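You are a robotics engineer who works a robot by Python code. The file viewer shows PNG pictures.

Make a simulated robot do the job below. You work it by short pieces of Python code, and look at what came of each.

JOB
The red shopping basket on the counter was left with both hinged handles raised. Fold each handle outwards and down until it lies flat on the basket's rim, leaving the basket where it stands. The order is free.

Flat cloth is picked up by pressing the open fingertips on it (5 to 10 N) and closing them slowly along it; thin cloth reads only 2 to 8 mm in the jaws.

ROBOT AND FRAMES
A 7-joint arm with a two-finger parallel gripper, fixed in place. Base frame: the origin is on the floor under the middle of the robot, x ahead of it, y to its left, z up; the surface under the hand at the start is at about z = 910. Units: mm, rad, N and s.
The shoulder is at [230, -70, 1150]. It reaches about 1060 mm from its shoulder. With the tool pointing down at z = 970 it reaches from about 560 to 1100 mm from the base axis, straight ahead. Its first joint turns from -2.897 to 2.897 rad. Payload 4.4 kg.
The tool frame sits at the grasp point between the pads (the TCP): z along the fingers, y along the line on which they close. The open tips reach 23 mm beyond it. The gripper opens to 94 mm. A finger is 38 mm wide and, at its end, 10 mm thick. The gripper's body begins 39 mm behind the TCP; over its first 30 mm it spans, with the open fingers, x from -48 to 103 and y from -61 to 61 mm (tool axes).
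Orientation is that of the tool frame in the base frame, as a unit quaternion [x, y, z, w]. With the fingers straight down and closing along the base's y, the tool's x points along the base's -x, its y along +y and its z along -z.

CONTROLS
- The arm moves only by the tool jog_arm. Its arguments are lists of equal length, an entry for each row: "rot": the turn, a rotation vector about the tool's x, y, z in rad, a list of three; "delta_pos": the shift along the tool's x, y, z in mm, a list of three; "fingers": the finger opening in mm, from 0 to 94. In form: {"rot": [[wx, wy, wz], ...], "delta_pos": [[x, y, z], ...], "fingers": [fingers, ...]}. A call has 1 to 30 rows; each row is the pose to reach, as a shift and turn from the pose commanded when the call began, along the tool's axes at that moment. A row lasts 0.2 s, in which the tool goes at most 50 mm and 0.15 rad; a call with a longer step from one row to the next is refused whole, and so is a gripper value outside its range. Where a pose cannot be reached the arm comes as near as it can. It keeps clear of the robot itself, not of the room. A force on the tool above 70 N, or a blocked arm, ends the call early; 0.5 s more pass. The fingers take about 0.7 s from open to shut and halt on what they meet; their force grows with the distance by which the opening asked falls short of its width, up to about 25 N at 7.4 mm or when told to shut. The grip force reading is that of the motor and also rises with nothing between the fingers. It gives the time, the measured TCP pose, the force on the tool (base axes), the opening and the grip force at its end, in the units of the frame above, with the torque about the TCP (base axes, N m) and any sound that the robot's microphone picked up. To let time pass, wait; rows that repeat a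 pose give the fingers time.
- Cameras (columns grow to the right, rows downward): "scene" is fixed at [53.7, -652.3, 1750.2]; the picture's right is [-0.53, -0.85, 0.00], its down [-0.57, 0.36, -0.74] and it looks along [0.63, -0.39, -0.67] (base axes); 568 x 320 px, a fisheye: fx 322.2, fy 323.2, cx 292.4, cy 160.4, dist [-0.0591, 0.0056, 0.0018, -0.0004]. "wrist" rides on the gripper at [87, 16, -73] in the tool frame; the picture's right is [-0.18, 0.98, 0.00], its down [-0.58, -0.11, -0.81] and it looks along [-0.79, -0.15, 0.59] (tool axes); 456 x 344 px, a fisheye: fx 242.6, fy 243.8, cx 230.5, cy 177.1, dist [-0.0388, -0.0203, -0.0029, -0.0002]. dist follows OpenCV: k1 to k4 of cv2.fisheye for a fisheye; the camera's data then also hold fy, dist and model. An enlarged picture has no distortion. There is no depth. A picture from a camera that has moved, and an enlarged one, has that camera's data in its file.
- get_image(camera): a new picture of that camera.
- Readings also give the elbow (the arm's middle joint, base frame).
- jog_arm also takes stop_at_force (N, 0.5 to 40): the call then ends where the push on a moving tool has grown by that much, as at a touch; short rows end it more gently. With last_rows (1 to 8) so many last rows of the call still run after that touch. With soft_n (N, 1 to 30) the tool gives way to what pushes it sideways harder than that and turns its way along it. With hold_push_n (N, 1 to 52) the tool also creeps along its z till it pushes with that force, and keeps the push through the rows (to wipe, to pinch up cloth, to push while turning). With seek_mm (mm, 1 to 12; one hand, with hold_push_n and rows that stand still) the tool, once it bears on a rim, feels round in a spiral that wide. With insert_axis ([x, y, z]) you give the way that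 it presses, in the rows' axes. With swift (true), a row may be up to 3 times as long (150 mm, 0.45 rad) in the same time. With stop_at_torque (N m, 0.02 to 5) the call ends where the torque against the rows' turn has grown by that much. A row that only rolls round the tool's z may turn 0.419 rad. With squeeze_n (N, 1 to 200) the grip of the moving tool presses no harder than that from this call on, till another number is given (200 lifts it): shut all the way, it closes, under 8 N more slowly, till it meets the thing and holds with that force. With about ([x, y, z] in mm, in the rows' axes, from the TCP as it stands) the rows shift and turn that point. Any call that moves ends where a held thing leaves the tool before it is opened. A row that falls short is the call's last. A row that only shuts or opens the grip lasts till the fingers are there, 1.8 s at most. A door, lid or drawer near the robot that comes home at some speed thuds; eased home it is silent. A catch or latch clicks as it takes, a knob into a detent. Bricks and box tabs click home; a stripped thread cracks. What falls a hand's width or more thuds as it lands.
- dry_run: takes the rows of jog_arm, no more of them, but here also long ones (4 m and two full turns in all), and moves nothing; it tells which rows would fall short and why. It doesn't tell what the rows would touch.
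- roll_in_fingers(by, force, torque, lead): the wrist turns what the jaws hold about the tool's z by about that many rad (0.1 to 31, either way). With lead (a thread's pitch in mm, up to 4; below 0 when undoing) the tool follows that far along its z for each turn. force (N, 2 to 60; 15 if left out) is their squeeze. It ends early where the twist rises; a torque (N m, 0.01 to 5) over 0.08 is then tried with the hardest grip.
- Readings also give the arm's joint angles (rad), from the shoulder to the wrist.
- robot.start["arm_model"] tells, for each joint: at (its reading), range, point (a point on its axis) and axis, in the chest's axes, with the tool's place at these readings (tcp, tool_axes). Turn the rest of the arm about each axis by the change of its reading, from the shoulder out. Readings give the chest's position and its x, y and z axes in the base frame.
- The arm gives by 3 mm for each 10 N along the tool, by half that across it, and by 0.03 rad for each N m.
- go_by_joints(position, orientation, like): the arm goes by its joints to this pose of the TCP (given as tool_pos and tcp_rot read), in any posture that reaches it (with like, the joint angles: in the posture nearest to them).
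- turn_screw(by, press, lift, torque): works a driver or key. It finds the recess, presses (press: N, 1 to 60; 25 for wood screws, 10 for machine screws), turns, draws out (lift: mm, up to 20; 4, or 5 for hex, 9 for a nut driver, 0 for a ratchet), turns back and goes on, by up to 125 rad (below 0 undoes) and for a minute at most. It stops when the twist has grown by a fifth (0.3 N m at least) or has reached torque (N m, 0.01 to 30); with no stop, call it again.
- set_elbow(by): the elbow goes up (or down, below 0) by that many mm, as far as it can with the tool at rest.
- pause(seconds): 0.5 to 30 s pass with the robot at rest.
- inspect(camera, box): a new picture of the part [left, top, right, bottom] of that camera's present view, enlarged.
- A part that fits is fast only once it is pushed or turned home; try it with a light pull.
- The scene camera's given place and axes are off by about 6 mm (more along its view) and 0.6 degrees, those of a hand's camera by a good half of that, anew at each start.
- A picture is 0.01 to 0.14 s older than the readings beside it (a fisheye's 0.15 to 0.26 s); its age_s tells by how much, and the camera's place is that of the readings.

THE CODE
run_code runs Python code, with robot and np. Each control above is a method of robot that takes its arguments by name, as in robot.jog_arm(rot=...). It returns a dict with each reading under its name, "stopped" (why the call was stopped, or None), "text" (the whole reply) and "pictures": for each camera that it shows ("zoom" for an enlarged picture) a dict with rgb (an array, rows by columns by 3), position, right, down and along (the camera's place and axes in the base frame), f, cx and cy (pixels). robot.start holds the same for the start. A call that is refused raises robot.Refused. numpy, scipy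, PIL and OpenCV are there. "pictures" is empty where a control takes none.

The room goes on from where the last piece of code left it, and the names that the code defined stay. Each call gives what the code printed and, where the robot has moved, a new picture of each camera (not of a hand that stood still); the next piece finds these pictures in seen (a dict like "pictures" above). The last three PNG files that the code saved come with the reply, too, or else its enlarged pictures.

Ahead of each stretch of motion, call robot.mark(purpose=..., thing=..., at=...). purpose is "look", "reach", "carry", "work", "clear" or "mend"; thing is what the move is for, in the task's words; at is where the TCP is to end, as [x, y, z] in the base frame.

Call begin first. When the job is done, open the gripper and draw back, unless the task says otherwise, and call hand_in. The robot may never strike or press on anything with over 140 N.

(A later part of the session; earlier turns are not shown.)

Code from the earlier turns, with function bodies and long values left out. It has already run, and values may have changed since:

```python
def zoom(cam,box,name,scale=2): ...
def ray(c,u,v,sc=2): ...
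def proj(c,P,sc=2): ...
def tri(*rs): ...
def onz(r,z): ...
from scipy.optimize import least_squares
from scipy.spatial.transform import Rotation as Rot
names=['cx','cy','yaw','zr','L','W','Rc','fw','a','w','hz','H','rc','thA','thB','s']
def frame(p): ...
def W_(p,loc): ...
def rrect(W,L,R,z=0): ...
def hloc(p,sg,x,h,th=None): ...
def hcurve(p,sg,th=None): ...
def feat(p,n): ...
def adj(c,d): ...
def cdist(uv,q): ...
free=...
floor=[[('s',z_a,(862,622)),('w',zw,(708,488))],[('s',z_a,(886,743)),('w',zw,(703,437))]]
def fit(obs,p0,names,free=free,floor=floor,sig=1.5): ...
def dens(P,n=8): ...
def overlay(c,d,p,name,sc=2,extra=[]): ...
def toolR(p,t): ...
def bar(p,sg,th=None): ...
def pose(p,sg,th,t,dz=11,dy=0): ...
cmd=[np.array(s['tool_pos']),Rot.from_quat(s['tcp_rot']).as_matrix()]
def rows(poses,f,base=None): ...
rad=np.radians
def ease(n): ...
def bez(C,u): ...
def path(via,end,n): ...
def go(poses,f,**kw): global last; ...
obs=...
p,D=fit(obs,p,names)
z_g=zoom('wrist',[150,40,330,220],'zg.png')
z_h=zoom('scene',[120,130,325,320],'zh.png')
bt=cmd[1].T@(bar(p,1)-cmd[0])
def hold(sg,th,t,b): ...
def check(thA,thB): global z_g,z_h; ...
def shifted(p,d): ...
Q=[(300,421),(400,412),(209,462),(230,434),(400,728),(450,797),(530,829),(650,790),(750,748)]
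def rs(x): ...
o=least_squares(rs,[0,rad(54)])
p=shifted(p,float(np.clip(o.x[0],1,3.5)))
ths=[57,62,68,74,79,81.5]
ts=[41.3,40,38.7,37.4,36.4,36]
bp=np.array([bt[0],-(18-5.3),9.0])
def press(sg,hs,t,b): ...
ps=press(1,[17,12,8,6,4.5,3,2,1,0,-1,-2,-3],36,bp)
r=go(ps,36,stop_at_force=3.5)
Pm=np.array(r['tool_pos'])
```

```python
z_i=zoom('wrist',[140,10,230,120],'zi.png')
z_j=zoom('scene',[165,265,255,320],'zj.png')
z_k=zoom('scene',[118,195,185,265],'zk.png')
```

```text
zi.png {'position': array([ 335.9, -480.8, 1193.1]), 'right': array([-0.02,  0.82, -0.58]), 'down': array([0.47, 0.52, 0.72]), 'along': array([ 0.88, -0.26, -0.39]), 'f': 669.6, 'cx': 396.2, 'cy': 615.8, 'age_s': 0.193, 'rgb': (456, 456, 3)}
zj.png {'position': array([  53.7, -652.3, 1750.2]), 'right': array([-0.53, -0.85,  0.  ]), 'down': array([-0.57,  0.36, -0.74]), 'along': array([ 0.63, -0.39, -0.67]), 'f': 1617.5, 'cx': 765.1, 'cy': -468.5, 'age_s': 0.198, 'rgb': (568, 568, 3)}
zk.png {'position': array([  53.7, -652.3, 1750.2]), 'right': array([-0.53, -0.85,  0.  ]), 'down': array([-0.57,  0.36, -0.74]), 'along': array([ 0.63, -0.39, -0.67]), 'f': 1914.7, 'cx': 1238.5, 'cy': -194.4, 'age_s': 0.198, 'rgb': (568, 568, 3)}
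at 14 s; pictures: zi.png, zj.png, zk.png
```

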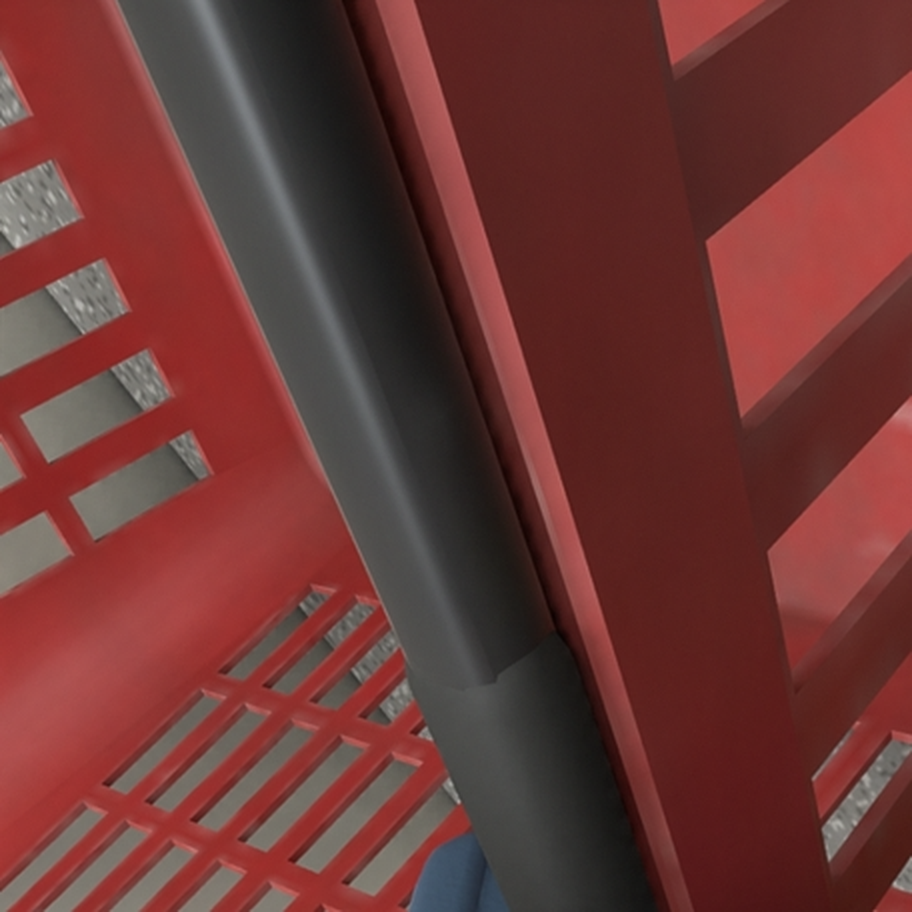

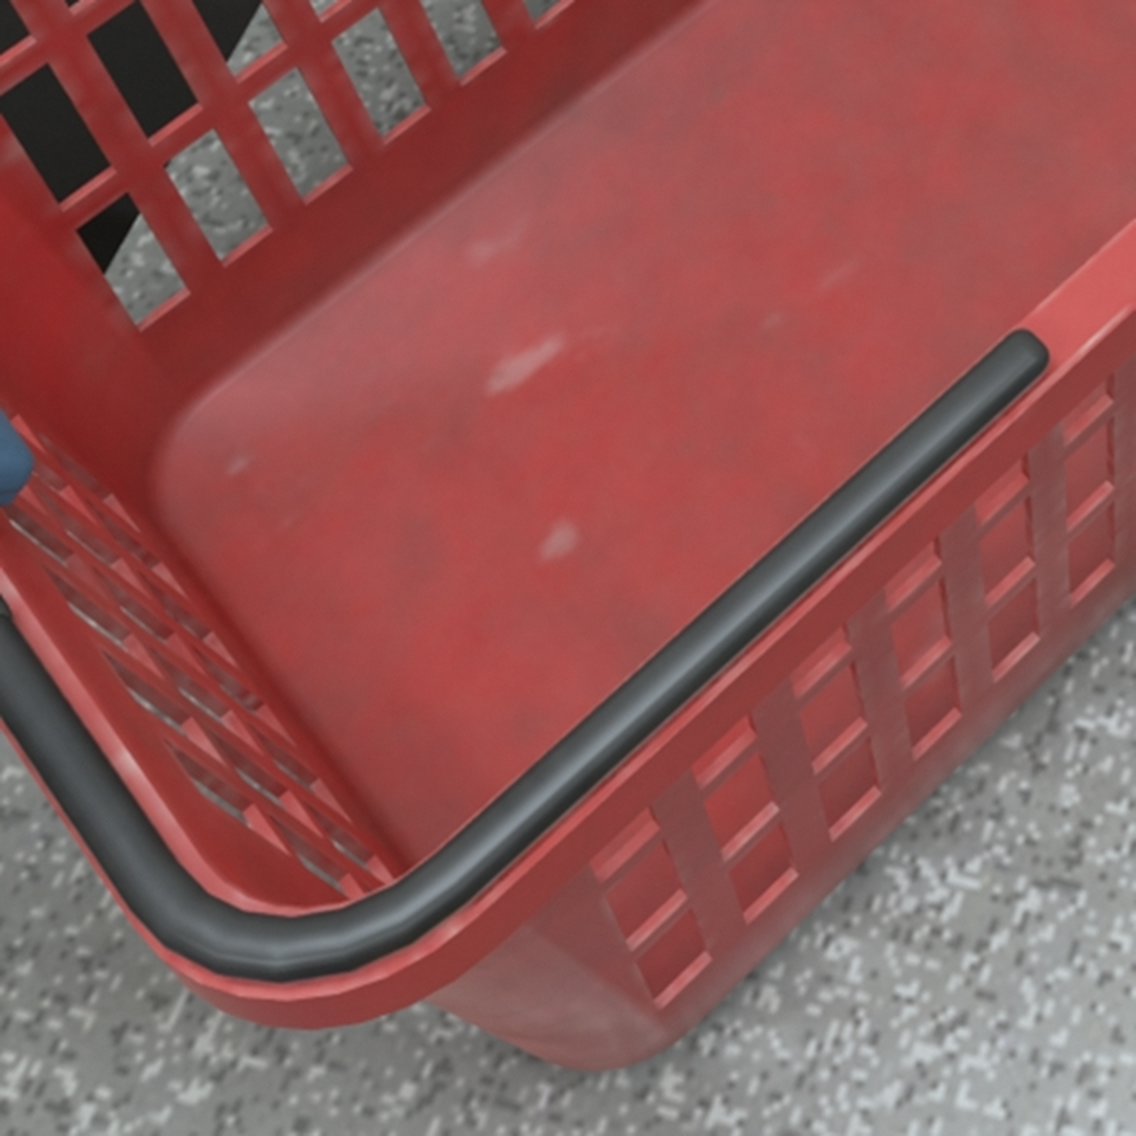

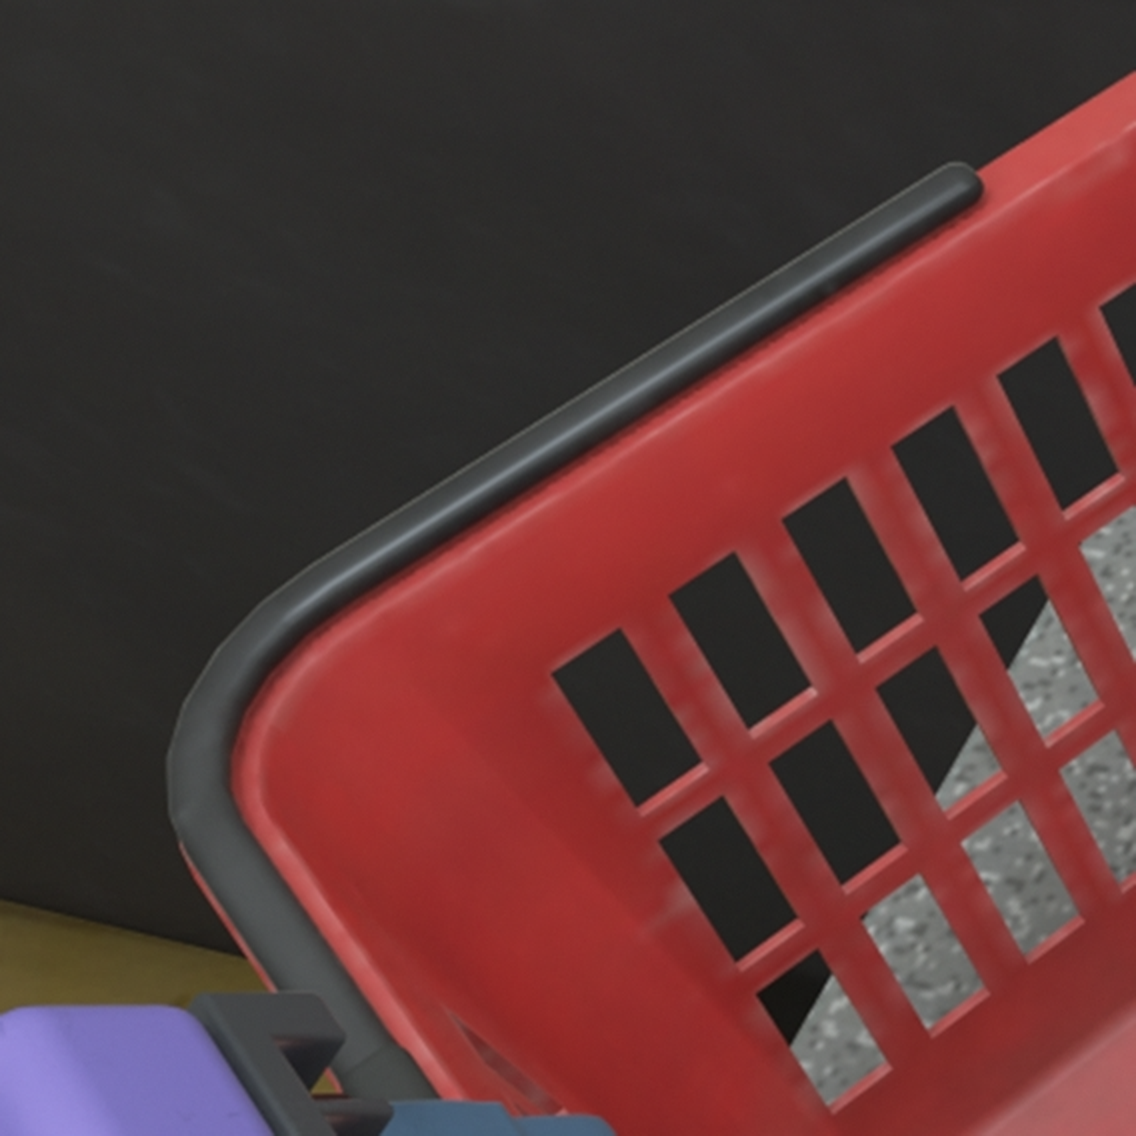

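```python
Pm=np.array(last['tool_pos']);Rm=Rot.from_quat(last['tcp_rot']).as_matrix()
for d in (D['w'],np.zeros(6)):
  for q in [(376,315),(375,318),(263,341)]:
    o,dd=ray(adj(z_g,d),*q);o=Rm.T@(o-Pm);dd=Rm.T@dd
    b=o+dd*(45-o[0])/dd[0];bb=b.copy();bb[0]-=46.7
    o_,ex,ey,ez=frame(p);w=Pm+Rm@bb-o_
    print(q,b,'basket frame',np.array([w@ex,w@ey,w@ez]))
cmd[0]=cmd[0]+0.7*(Pm-cmd[0])
preB=pose(p,-1,None,rad(40),65)
o_,ex,ey,ez=frame(p)
psB=path([cmd[0]+170*ez+40*ey,pose(p,-1,None,rad(40),150)[0]-20*ez],preB,13)
prev=cmd[0]
for P,R in psB: w=P-o_;print(np.array([w@ex,w@ey,w@ez]),round(np.linalg.norm(P-prev)));prev=P
bB=np.array([0,0,8.])
print(robot.dry_run(**rows(psB+[hold(-1,a,t,bB) for a,t in [(10,40),(25,39),(40,38),(55,37),(70,36),(81,36)]]+press(-1,[0],36,np.array([0,-20,8.])),50))['text'])
```

```text
(376, 315) [45.   -2.17  9.84] basket frame [ -1.47 214.23  -1.53]
(375, 318) [45.   -2.24  9.31] basket frame [ -1.47 214.48  -1.06]
(263, 341) [ 45.   -13.59   8.66] basket frame [ -1.48 205.67   6.12]
(376, 315) [45.   -0.49  8.25] basket frame [ -1.47 216.52  -1.23]
(375, 318) [45.   -0.56  7.73] basket frame [ -1.47 216.77  -0.76]
(263, 341) [ 45.   -12.     7.21] basket frame [ -1.48 207.81   6.37]
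[ -2.57 223.66  11.79] 8
[ -2.54 226.34  32.86] 21
[ -2.46 225.05  64.72] 32
[ -2.26 214.14 102.98] 40
[ -1.94 190.27 142.48] 46
[ -1.51 154.16 178.13] 51
[ -1.05 110.6  205.9 ] 52
[ -0.63  66.6  223.6 ] 47
[ -0.31  28.74 231.32] 39
[ -0.11   0.98 231.26] 28
[ -0.02 -16.2  227.02] 18
[ -0.   -24.78 222.48] 10
[ -0.   -27.27 220.6 ] 3
every row is in reach
at 14 s; pictures: scene, wrist
```

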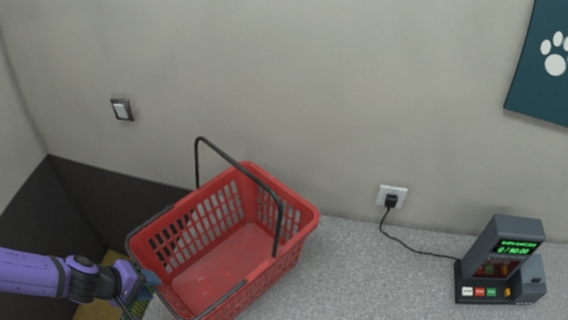

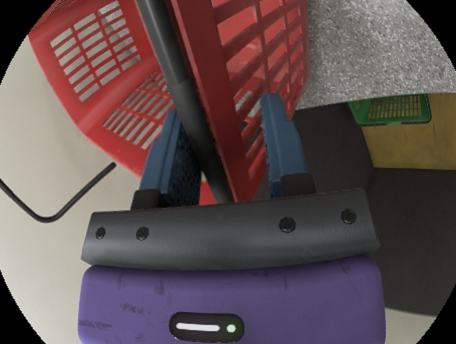

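```python
psB=path([cmd[0]+170*ez+40*ey,pose(p,-1,None,rad(40),150)[0]-20*ez],preB,15)
robot.mark(purpose='reach',thing='far handle of the red shopping basket',at=hold(-1,10,40,bB)[0].tolist())
r=go(psB,[36,40,45,50]+[50]*11)
w2=robot.get_image(camera='wrist')['pictures']['wrist']
q=dict(p);q['thA']=rad(90)
z_l=zoom('wrist',[120,10,330,210],'zl.png');overlay(z_l,D['w'],q,'zl.png')
z_h=robot.inspect(camera='scene',box=[105,130,325,320])['pictures']['zoom'];overlay(z_h,D['s'],q,'zh.png')
```

```text
t: 18.4
tool_pos: [499.2, -752.8, 1358.4]
tcp_rot: [-0.118, 0.932, -0.34, 0.042]
ft_force: [-0.1, 0.1, -0.1]
ft_torque: [0.01, 0.0, 0.02]
width: 50.2
gripper_force: 0.0
joint angles: [1.103, 0.379, -0.096, 1.471, -0.103, 0.602, -1.365]
elbow: [322.2, -263.6, 1568.3]
joints allow a turn about the tool's z of: [5.061, -2.094]
chest position: [231.1, -0.9, 1149.3]
chest axes: [[1.0, 0.0, -0.001], [0.0, 1.0, 0.0011], [0.001, -0.0011, 1.0]]
err [-0.31  0.55 -0.34] [ 1.2  0.2 -2.7] stopped None
zl.png {'position': array([ 399. , -716.5, 1404.9]), 'right': array([-0.01,  0.77, -0.63]), 'down': array([0.46, 0.56, 0.69]), 'along': array([ 0.89, -0.28, -0.36]), 'f': 379.7, 'cx': 242.7, 'cy': 382.6, 'age_s': 0.179, 'rgb': (456, 456, 3)}
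at 18 s; pictures: scene, wrist, zl.png, zh.png
```

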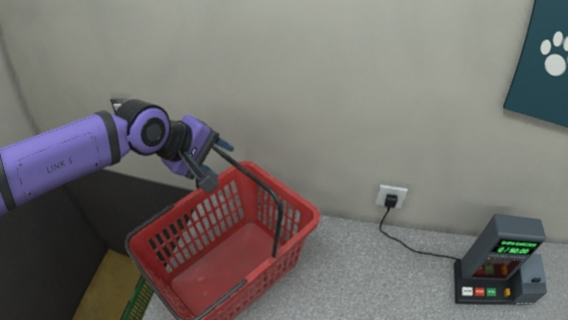

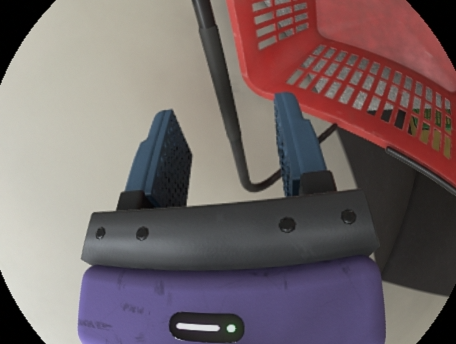

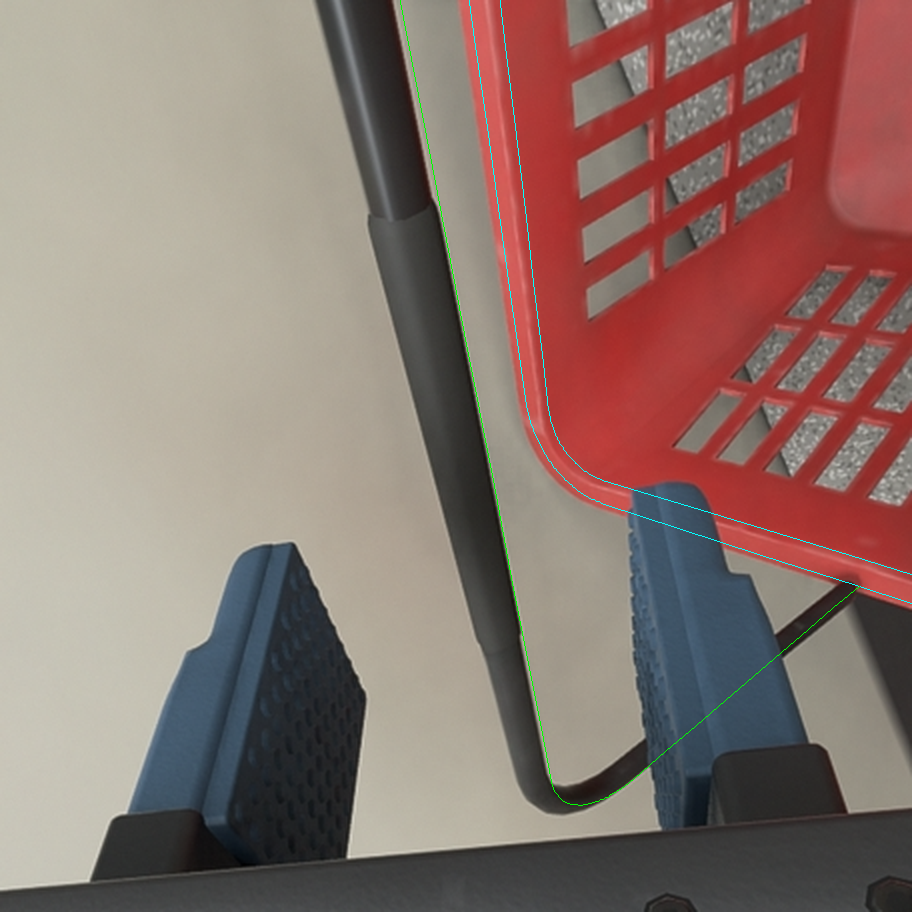

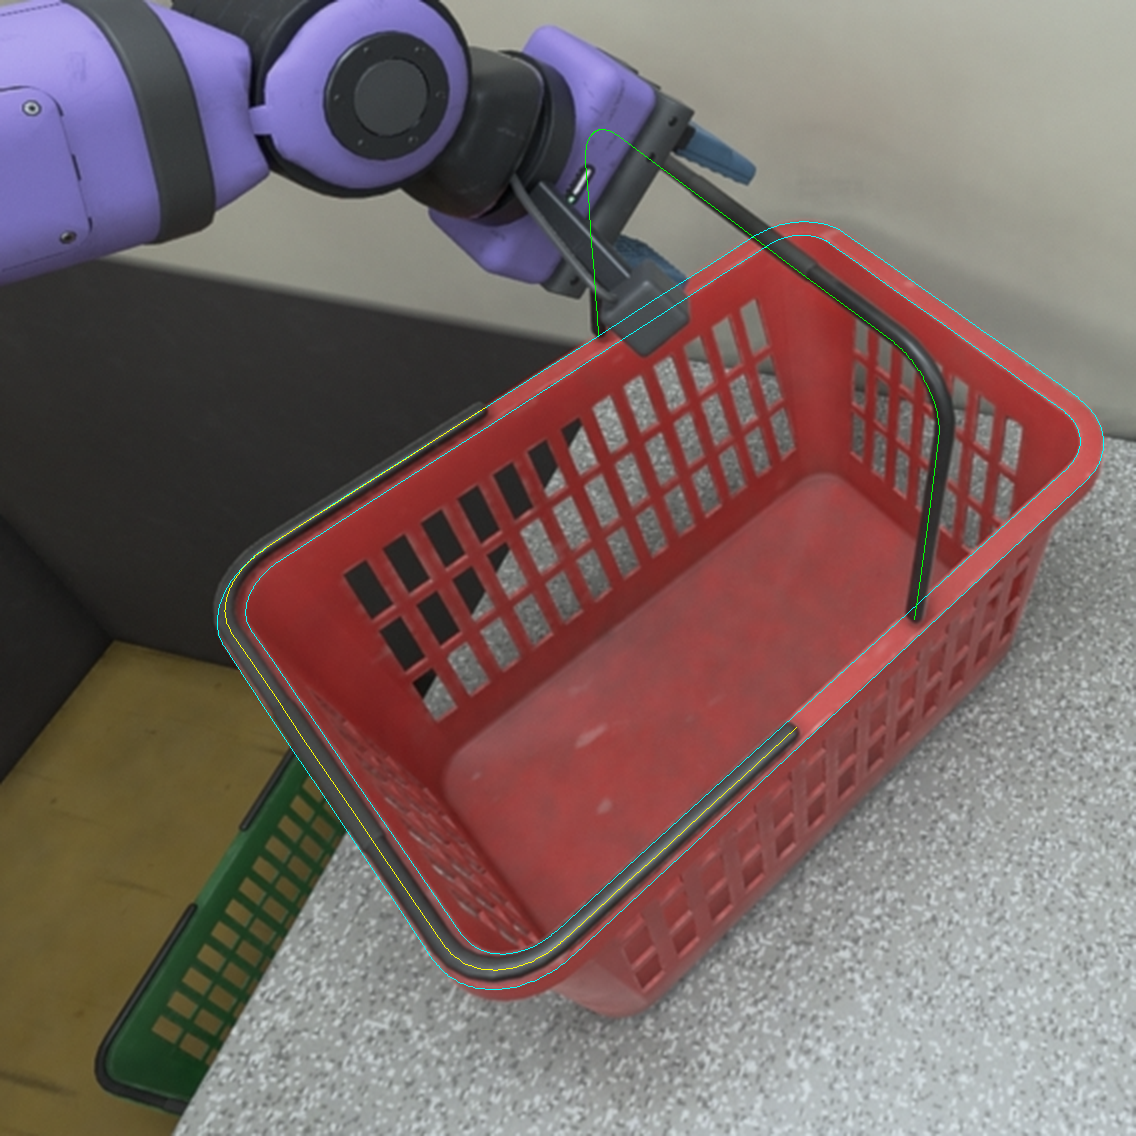

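```python
obs2=[('w',z_l,'Bsn',(403,214)),('w',z_l,'Bsf',(500,640)),('w',z_l,'B',[(355,5),(378,105),(456,440),(525,755),(561,799),(620,767),(810,619)]),
('w',z_l,'out',[(461,5),(490,210),(517,400),(590,509),(800,573),(900,605)]),
('w',z_g,'Asn',(263,341)),('w',z_i,'A',[(231,5),(350,320),(470,630)]),('w',z_i,'out',[(416,5),(545,440),(680,900)]),
('s',z_j,'A',[(1000,371),(750,604),(500,833),(280,947),(100,815)]),('s',z_k,'A',[(900,222),(650,380),(400,543),(200,770),(250,920)]),
('s',z_h,'B',[(593,200),(594,142),(608,129),(660,160),(860,306),(925,368),(946,425),(935,510),(923,580)])]
names2=names+['thA2','thB2'];pp=dict(p);pp.update(thA2=rad(90),thB2=p['thB'])
def fit2():
    n=len(names2)
    def res(x):
        a=dict(zip(names2,x[:n]));b=dict(a);b['thA']=a['thA2'];b['thB']=a['thB2'];Dd={'s':x[n:n+6],'w':x[n+6:n+12]};R=[]
        for ob,q_ in((obs,a),(obs2,b)):
            for k,c,f,q in ob:
                uv=proj(adj(c,Dd[k]),feat(q_,f));sg=6 if (c is z_i or c is z_g) else 2
                R+=list((uv[0]-q)/(sg*1.5)) if len(uv)==1 else list(cdist(uv,q)/sg)
        for grp in free+floor:
            P,_=tri(*[ray(adj(c,Dd[k]),*q) for k,c,q in grp])
            for k,c,q in grp:R+=list((proj(adj(c,Dd[k]),P)[0]-q)/2)
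            if any(grp is g for g in floor):R.append((P[2]-914)/6)
        o,dd=ray(adj(z_g,Dd['w']),375.5,316.5);o=Rm.T@(o-Pm);dd=Rm.T@dd;R.append((o+dd*(45-o[0])/dd[0])[1]/0.3)
        R+=list(Dd['s']/[4,4,7,.007,.007,.007])+list(Dd['w']/[2.2,2.2,4,.004,.004,.004])+[(a['hz']-6)/1]
        return np.array(R)
    o=least_squares(res,np.r_[[pp[k] for k in names2],D['s'],D['w']],x_scale='jac',loss='soft_l1')
    sd=np.sqrt(np.diag(np.linalg.pinv(o.jac.T@o.jac)));a=dict(zip(names2,o.x[:n]))
    print(' '.join(f'{k}={a[k]:.3f}±{s:.3f}' for k,s in zip(names2,sd)));print('cam',np.round(o.x[n:]*np.tile([1,1,1,57.3,57.3,57.3],2),2),'rms',np.sqrt((o.fun**2).mean()),'max',np.abs(o.fun).max())
    return a,{'s':o.x[n:n+6],'w':o.x[n+6:]}
p2,D2=fit2();p2['thA']=p2['thA2'];p2['thB']=p2['thB2']
print(bar(p2,-1),bar(p,-1),bar(p2,-1,rad(90)),bar(p,-1,rad(90)),bar(p2,1))
overlay(z_l,D2['w'],p2,'zl.png');overlay(z_h,D2['s'],p2,'zh.png')
```

```text
cx=491.473±2.096 cy=-724.988±0.717 yaw=0.253±0.002 zr=1142.005±0.801 L=214.215±0.336 W=148.942±0.316 Rc=42.895±0.765 fw=13.542±0.279 a=41.039±0.270 w=143.142±0.296 hz=6.982±0.394 H=167.521±0.430 rc=37.940±0.764 thA=0.172±0.003 thB=0.162±0.004 s=46.430±0.296 thA2=1.578±0.003 thB2=0.192±0.005
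cam [ -1.36   2.41 -12.12  -0.33   0.1   -0.14   0.27   3.07  -1.84   0.25
   0.26  -0.46] rms 0.9055339428874166 max 5.781684124618089
[ 509.74 -795.62 1313.44] [ 509.81 -793.84 1308.94] [ 543.7  -926.9  1148.99] [ 543.91 -927.83 1144.05] [ 439.25 -523.08 1147.71]
at 18 s; pictures: zl.png, zh.png
```

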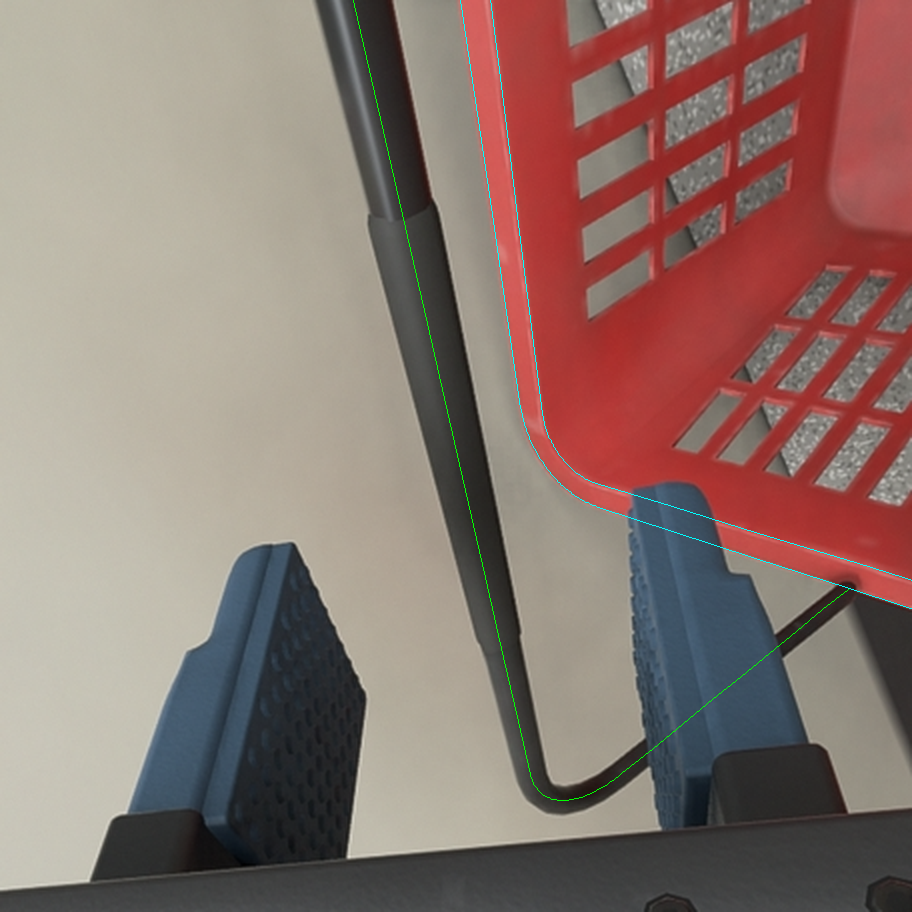

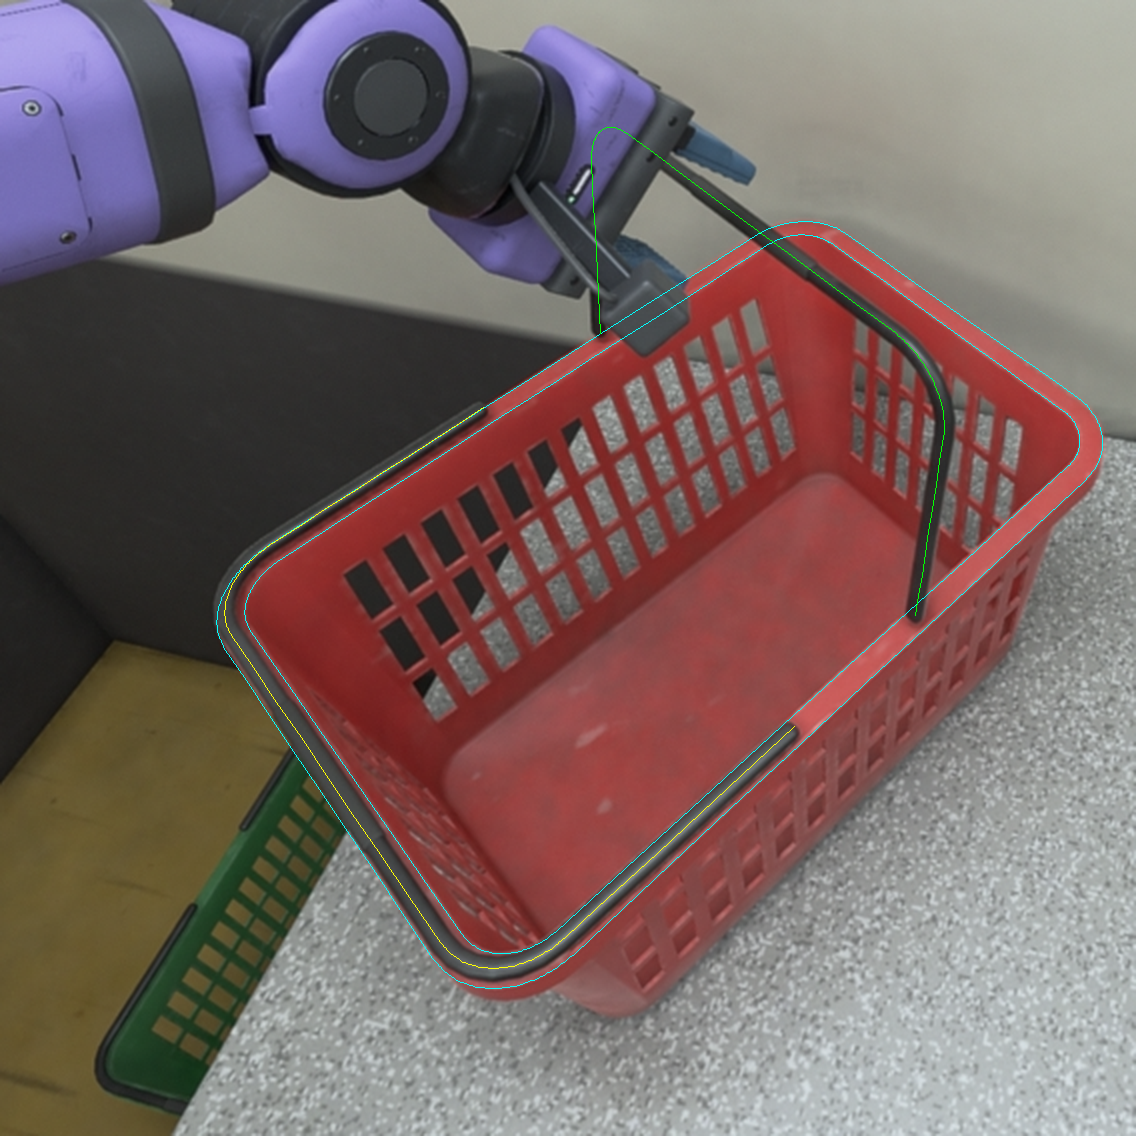

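```python
P3=np.array(last['tool_pos']);R3=Rot.from_quat(last['tcp_rot']).as_matrix()
for d in (D['w'],np.zeros(6),D2['w']):
    out=[]
    for q in [(293,543),(366,697)]:
        o,dd=ray(adj(z_l,d),*q);o=R3.T@(o-P3);dd=R3.T@dd
        out.append(o+dd*(-25.1-o[1])/dd[1]);out.append(o+dd*(23-o[2])/dd[2])
    o,dd=ray(adj(z_g,d),375.5,316.5);o=Rm.T@(o-Pm);dd=Rm.T@dd
    print(out,o+dd*(45-o[0])/dd[0])
```

```text
[array([ 25.97, -25.1 ,  17.27]), array([ 21.99, -27.62,  23.  ]), array([ -7.84, -25.1 ,  17.57]), array([-13.64, -27.48,  23.  ])] [45.   -2.2   9.58]
[array([ 23.69, -25.1 ,  19.14]), array([ 21.02, -26.81,  23.  ]), array([-11.05, -25.1 ,  19.03]), array([-15.28, -26.86,  23.  ])] [45.   -0.52  7.99]
[array([ 22.68, -25.1 ,  16.86]), array([ 18.45, -27.79,  23.  ]), array([-13.19, -25.1 ,  17.61]), array([-18.9 , -27.44,  23.  ])] [45.   -0.15  4.37]
at 18 s; pictures: none, as the robot has not moved
```

```python
p,D=p2,D2
thB=np.degrees(p['thB'])
g=hold(-1,thB,40,bB)
robot.mark(purpose='reach',thing='far handle of the red shopping basket',at=g[0].tolist())
r=go(path([],g,5)+[g],[46,41,36,31,26,0],squeeze_n=6)
check(90,thB)
```

```text
t: 21.6
tool_pos: [509.3, -790.2, 1318.5]
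tcp_rot: [-0.119, 0.932, -0.339, 0.041]
ft_force: [-0.2, -1.7, 2.2]
ft_torque: [-0.05, -0.04, -0.03]
width: 10.3
gripper_force: 8.3
joint angles: [1.124, 0.478, -0.084, 1.412, -0.089, 0.562, -1.381]
elbow: [335.2, -295.5, 1543.4]
joints allow a turn about the tool's z of: [5.061, -2.094]
chest position: [231.0, -1.1, 1149.3]
chest axes: [[1.0, 0.0, -0.001], [0.0, 1.0, 0.0012], [0.001, -0.0012, 1.0]]
err [ 0.85  0.44 -1.07] [-1.   3.7 -2.2] stopped None
at 22 s; pictures: scene, wrist, zg.png, zh.png
```

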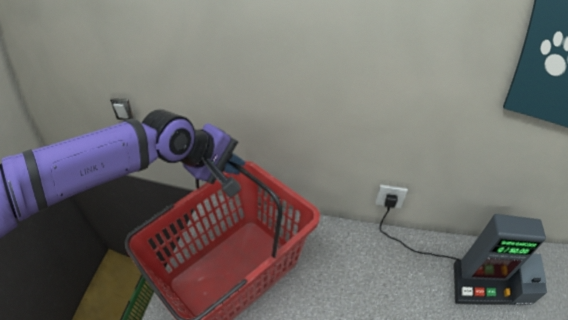

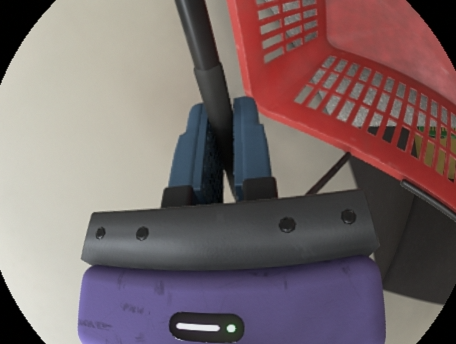

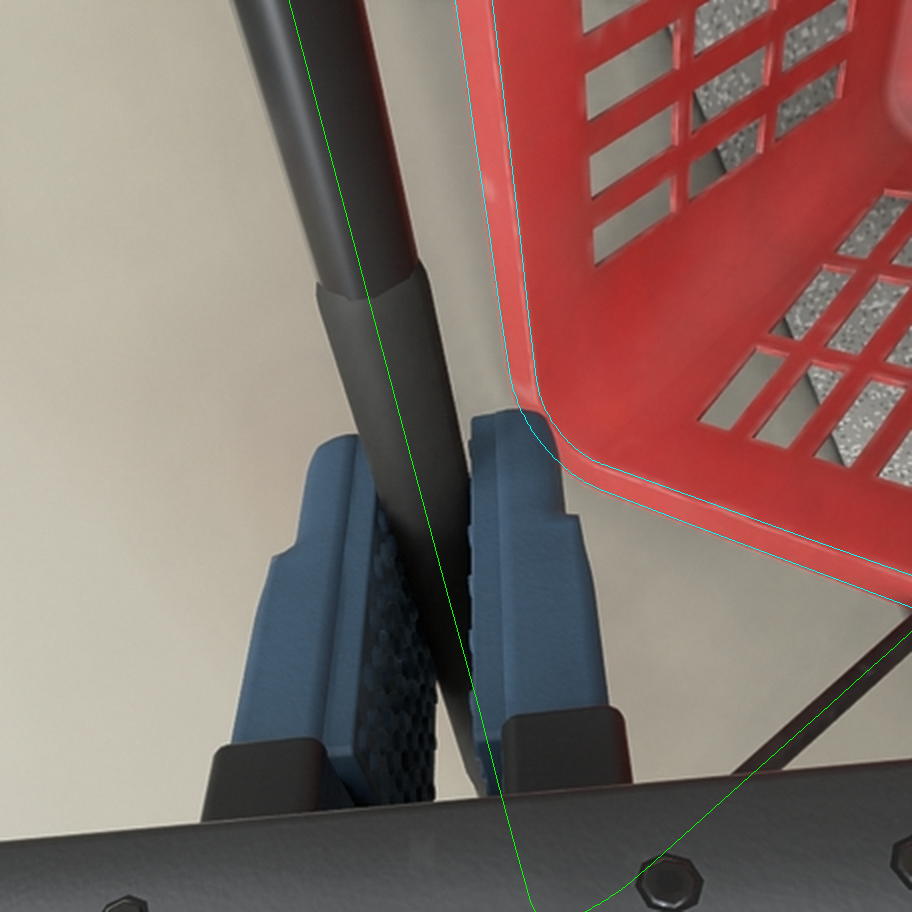

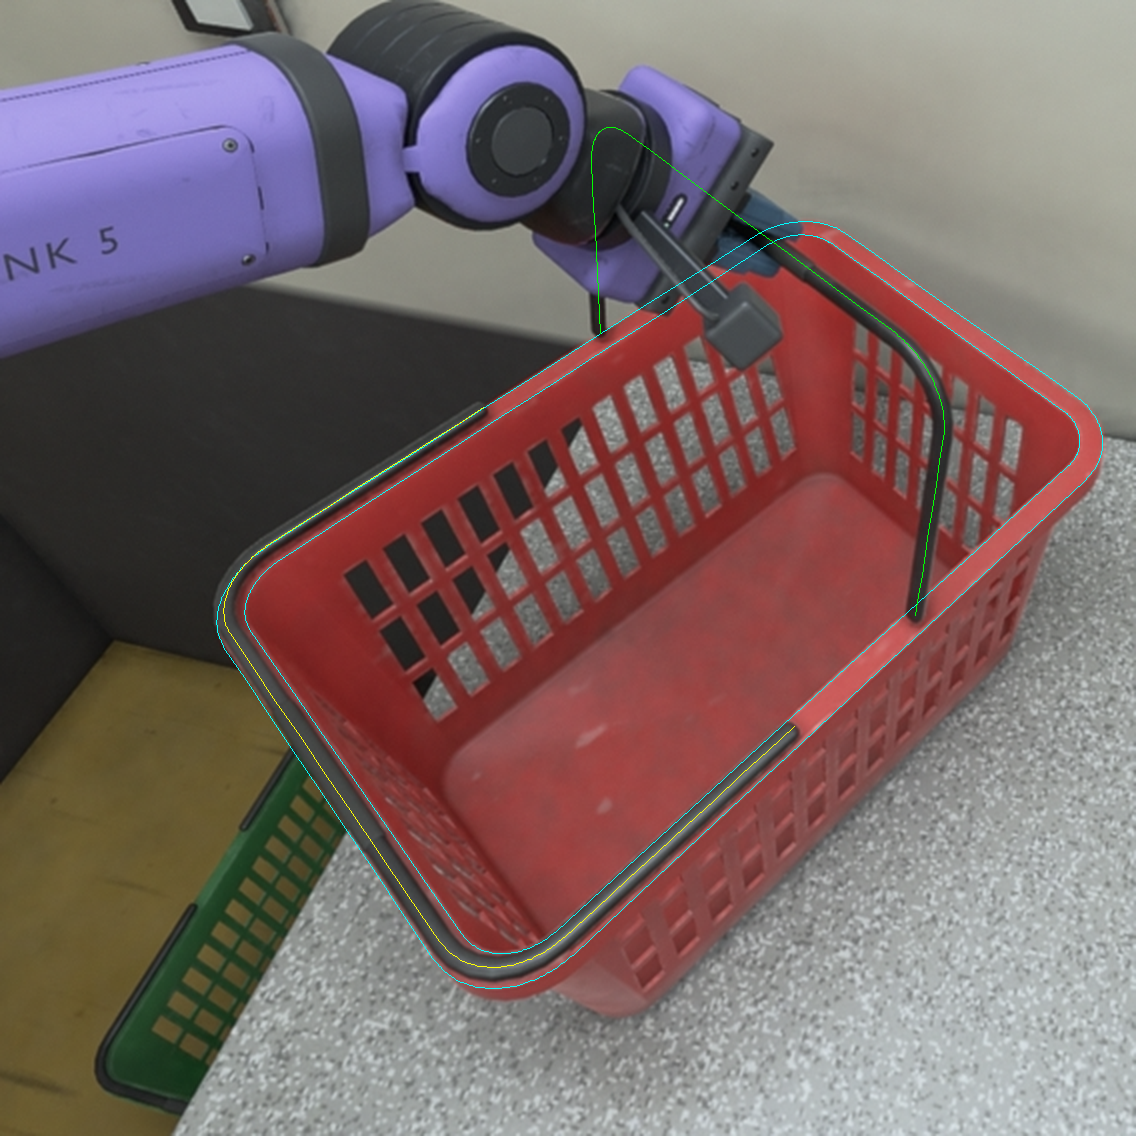

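```python
cmd[0]=np.array(last['tool_pos'])
bB=np.array([0.5,0.3,7.5])
ths=[12.5,16,21,26.5,32,37.5,43,48.5,54,59.5,65,70,74.5,78,80,81]
ts=np.interp(ths,[11,81],[40,36])
robot.mark(purpose='work',thing='far handle of the red shopping basket',at=hold(-1,81,36,bB)[0].tolist())
r=go([hold(-1,a,t,bB) for a,t in zip(ths,ts)],0)
check(90,81)
```

```text
t: 25.0
tool_pos: [542.7, -921.0, 1181.6]
tcp_rot: [-0.119, 0.945, -0.304, 0.037]
ft_force: [0.1, -0.4, 0.1]
ft_torque: [-0.05, 0.12, -0.06]
width: 10.3
gripper_force: 8.5
joint angles: [1.187, 0.906, -0.045, 0.956, -0.058, 0.663, -1.419]
elbow: [377.5, -436.3, 1406.3]
joints allow a turn about the tool's z of: [4.887, -1.92]
chest position: [230.1, -1.0, 1149.3]
chest axes: [[1.0, 0.0, -0.0011], [0.0, 1.0, 0.0016], [0.0011, -0.0016, 1.0]]
err [ 0.08 -0.25  0.16] [-6.2  3.9  1.3] stopped None
at 25 s; pictures: scene, wrist, zg.png, zh.png
```

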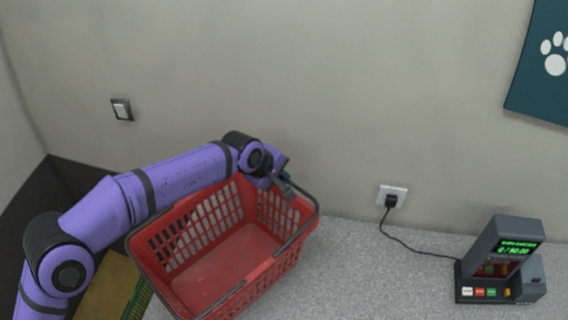

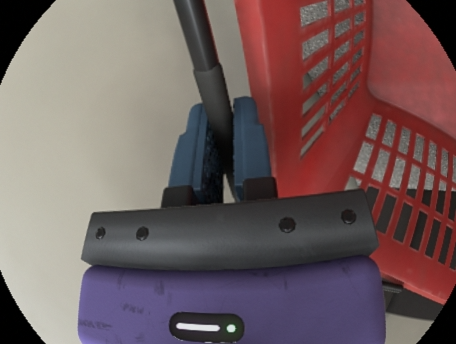

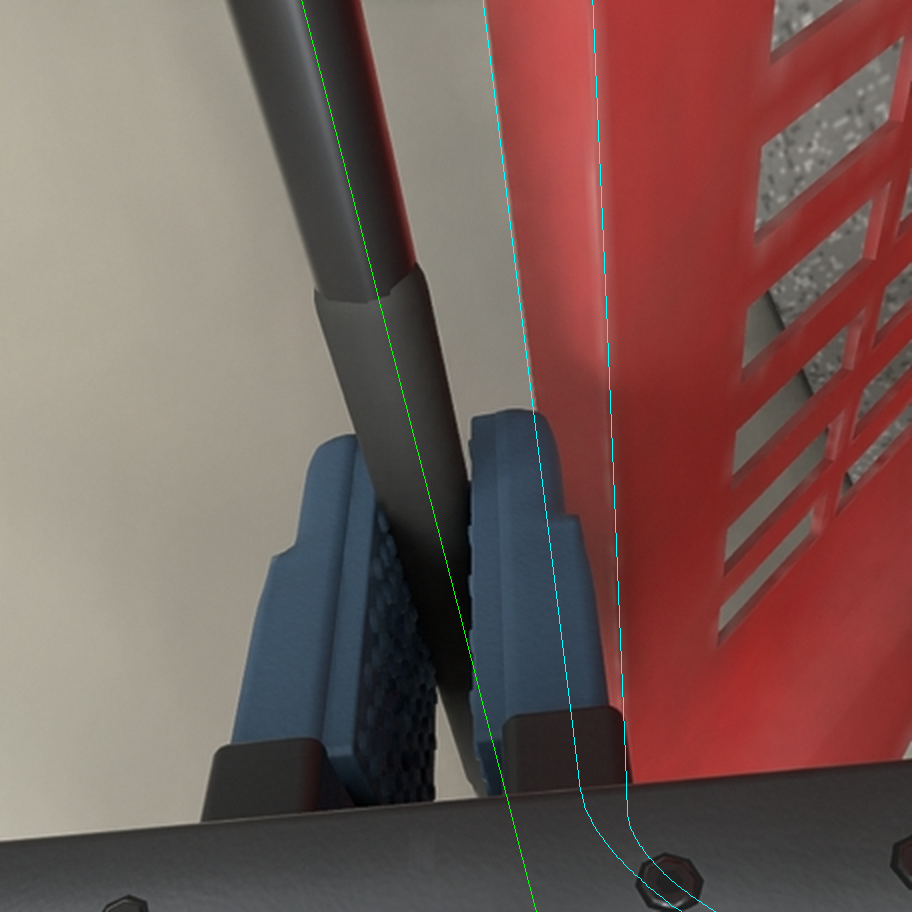

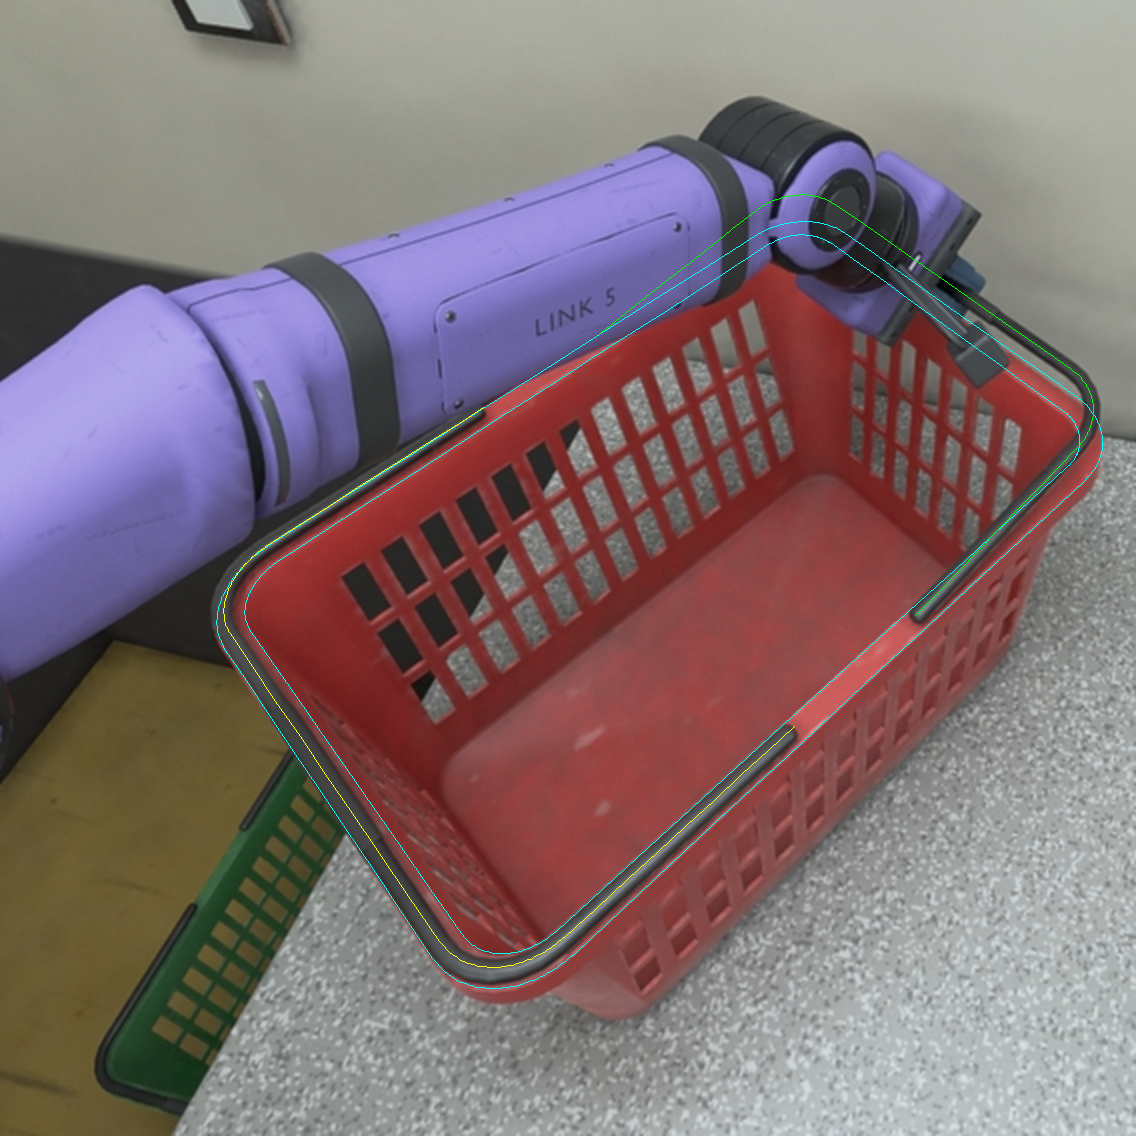

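```python
bp=np.array([0.5,-(24-5.3),7.5])
robot.mark(purpose='work',thing='far handle of the red shopping basket',at=cmd[0].tolist())
r=go([tuple(cmd)],48)
check(90,90)
```

```text
t: 25.6
tool_pos: [542.5, -920.5, 1180.9]
tcp_rot: [-0.119, 0.944, -0.306, 0.041]
ft_force: [-0.3, -0.3, 0.4]
mean force: [-0.18, 0.13, -0.1]
ft_torque: [-0.02, 0.0, 0.01]
width: 48.2
gripper_force: 0.2
joint angles: [1.189, 0.902, -0.042, 0.962, -0.056, 0.653, -1.421]
elbow: [376.3, -431.1, 1407.9]
joints allow a turn about the tool's z of: [4.887, -1.92]
chest position: [230.1, -0.9, 1149.3]
chest axes: [[1.0, 0.0, -0.0011], [0.0, 1.0, 0.0015], [0.0011, -0.0015, 1.0]]
err [-0.12  0.25 -0.54] [-0.8 -3.2  3.3] stopped None
at 26 s; pictures: scene, wrist, zg.png, zh.png
```

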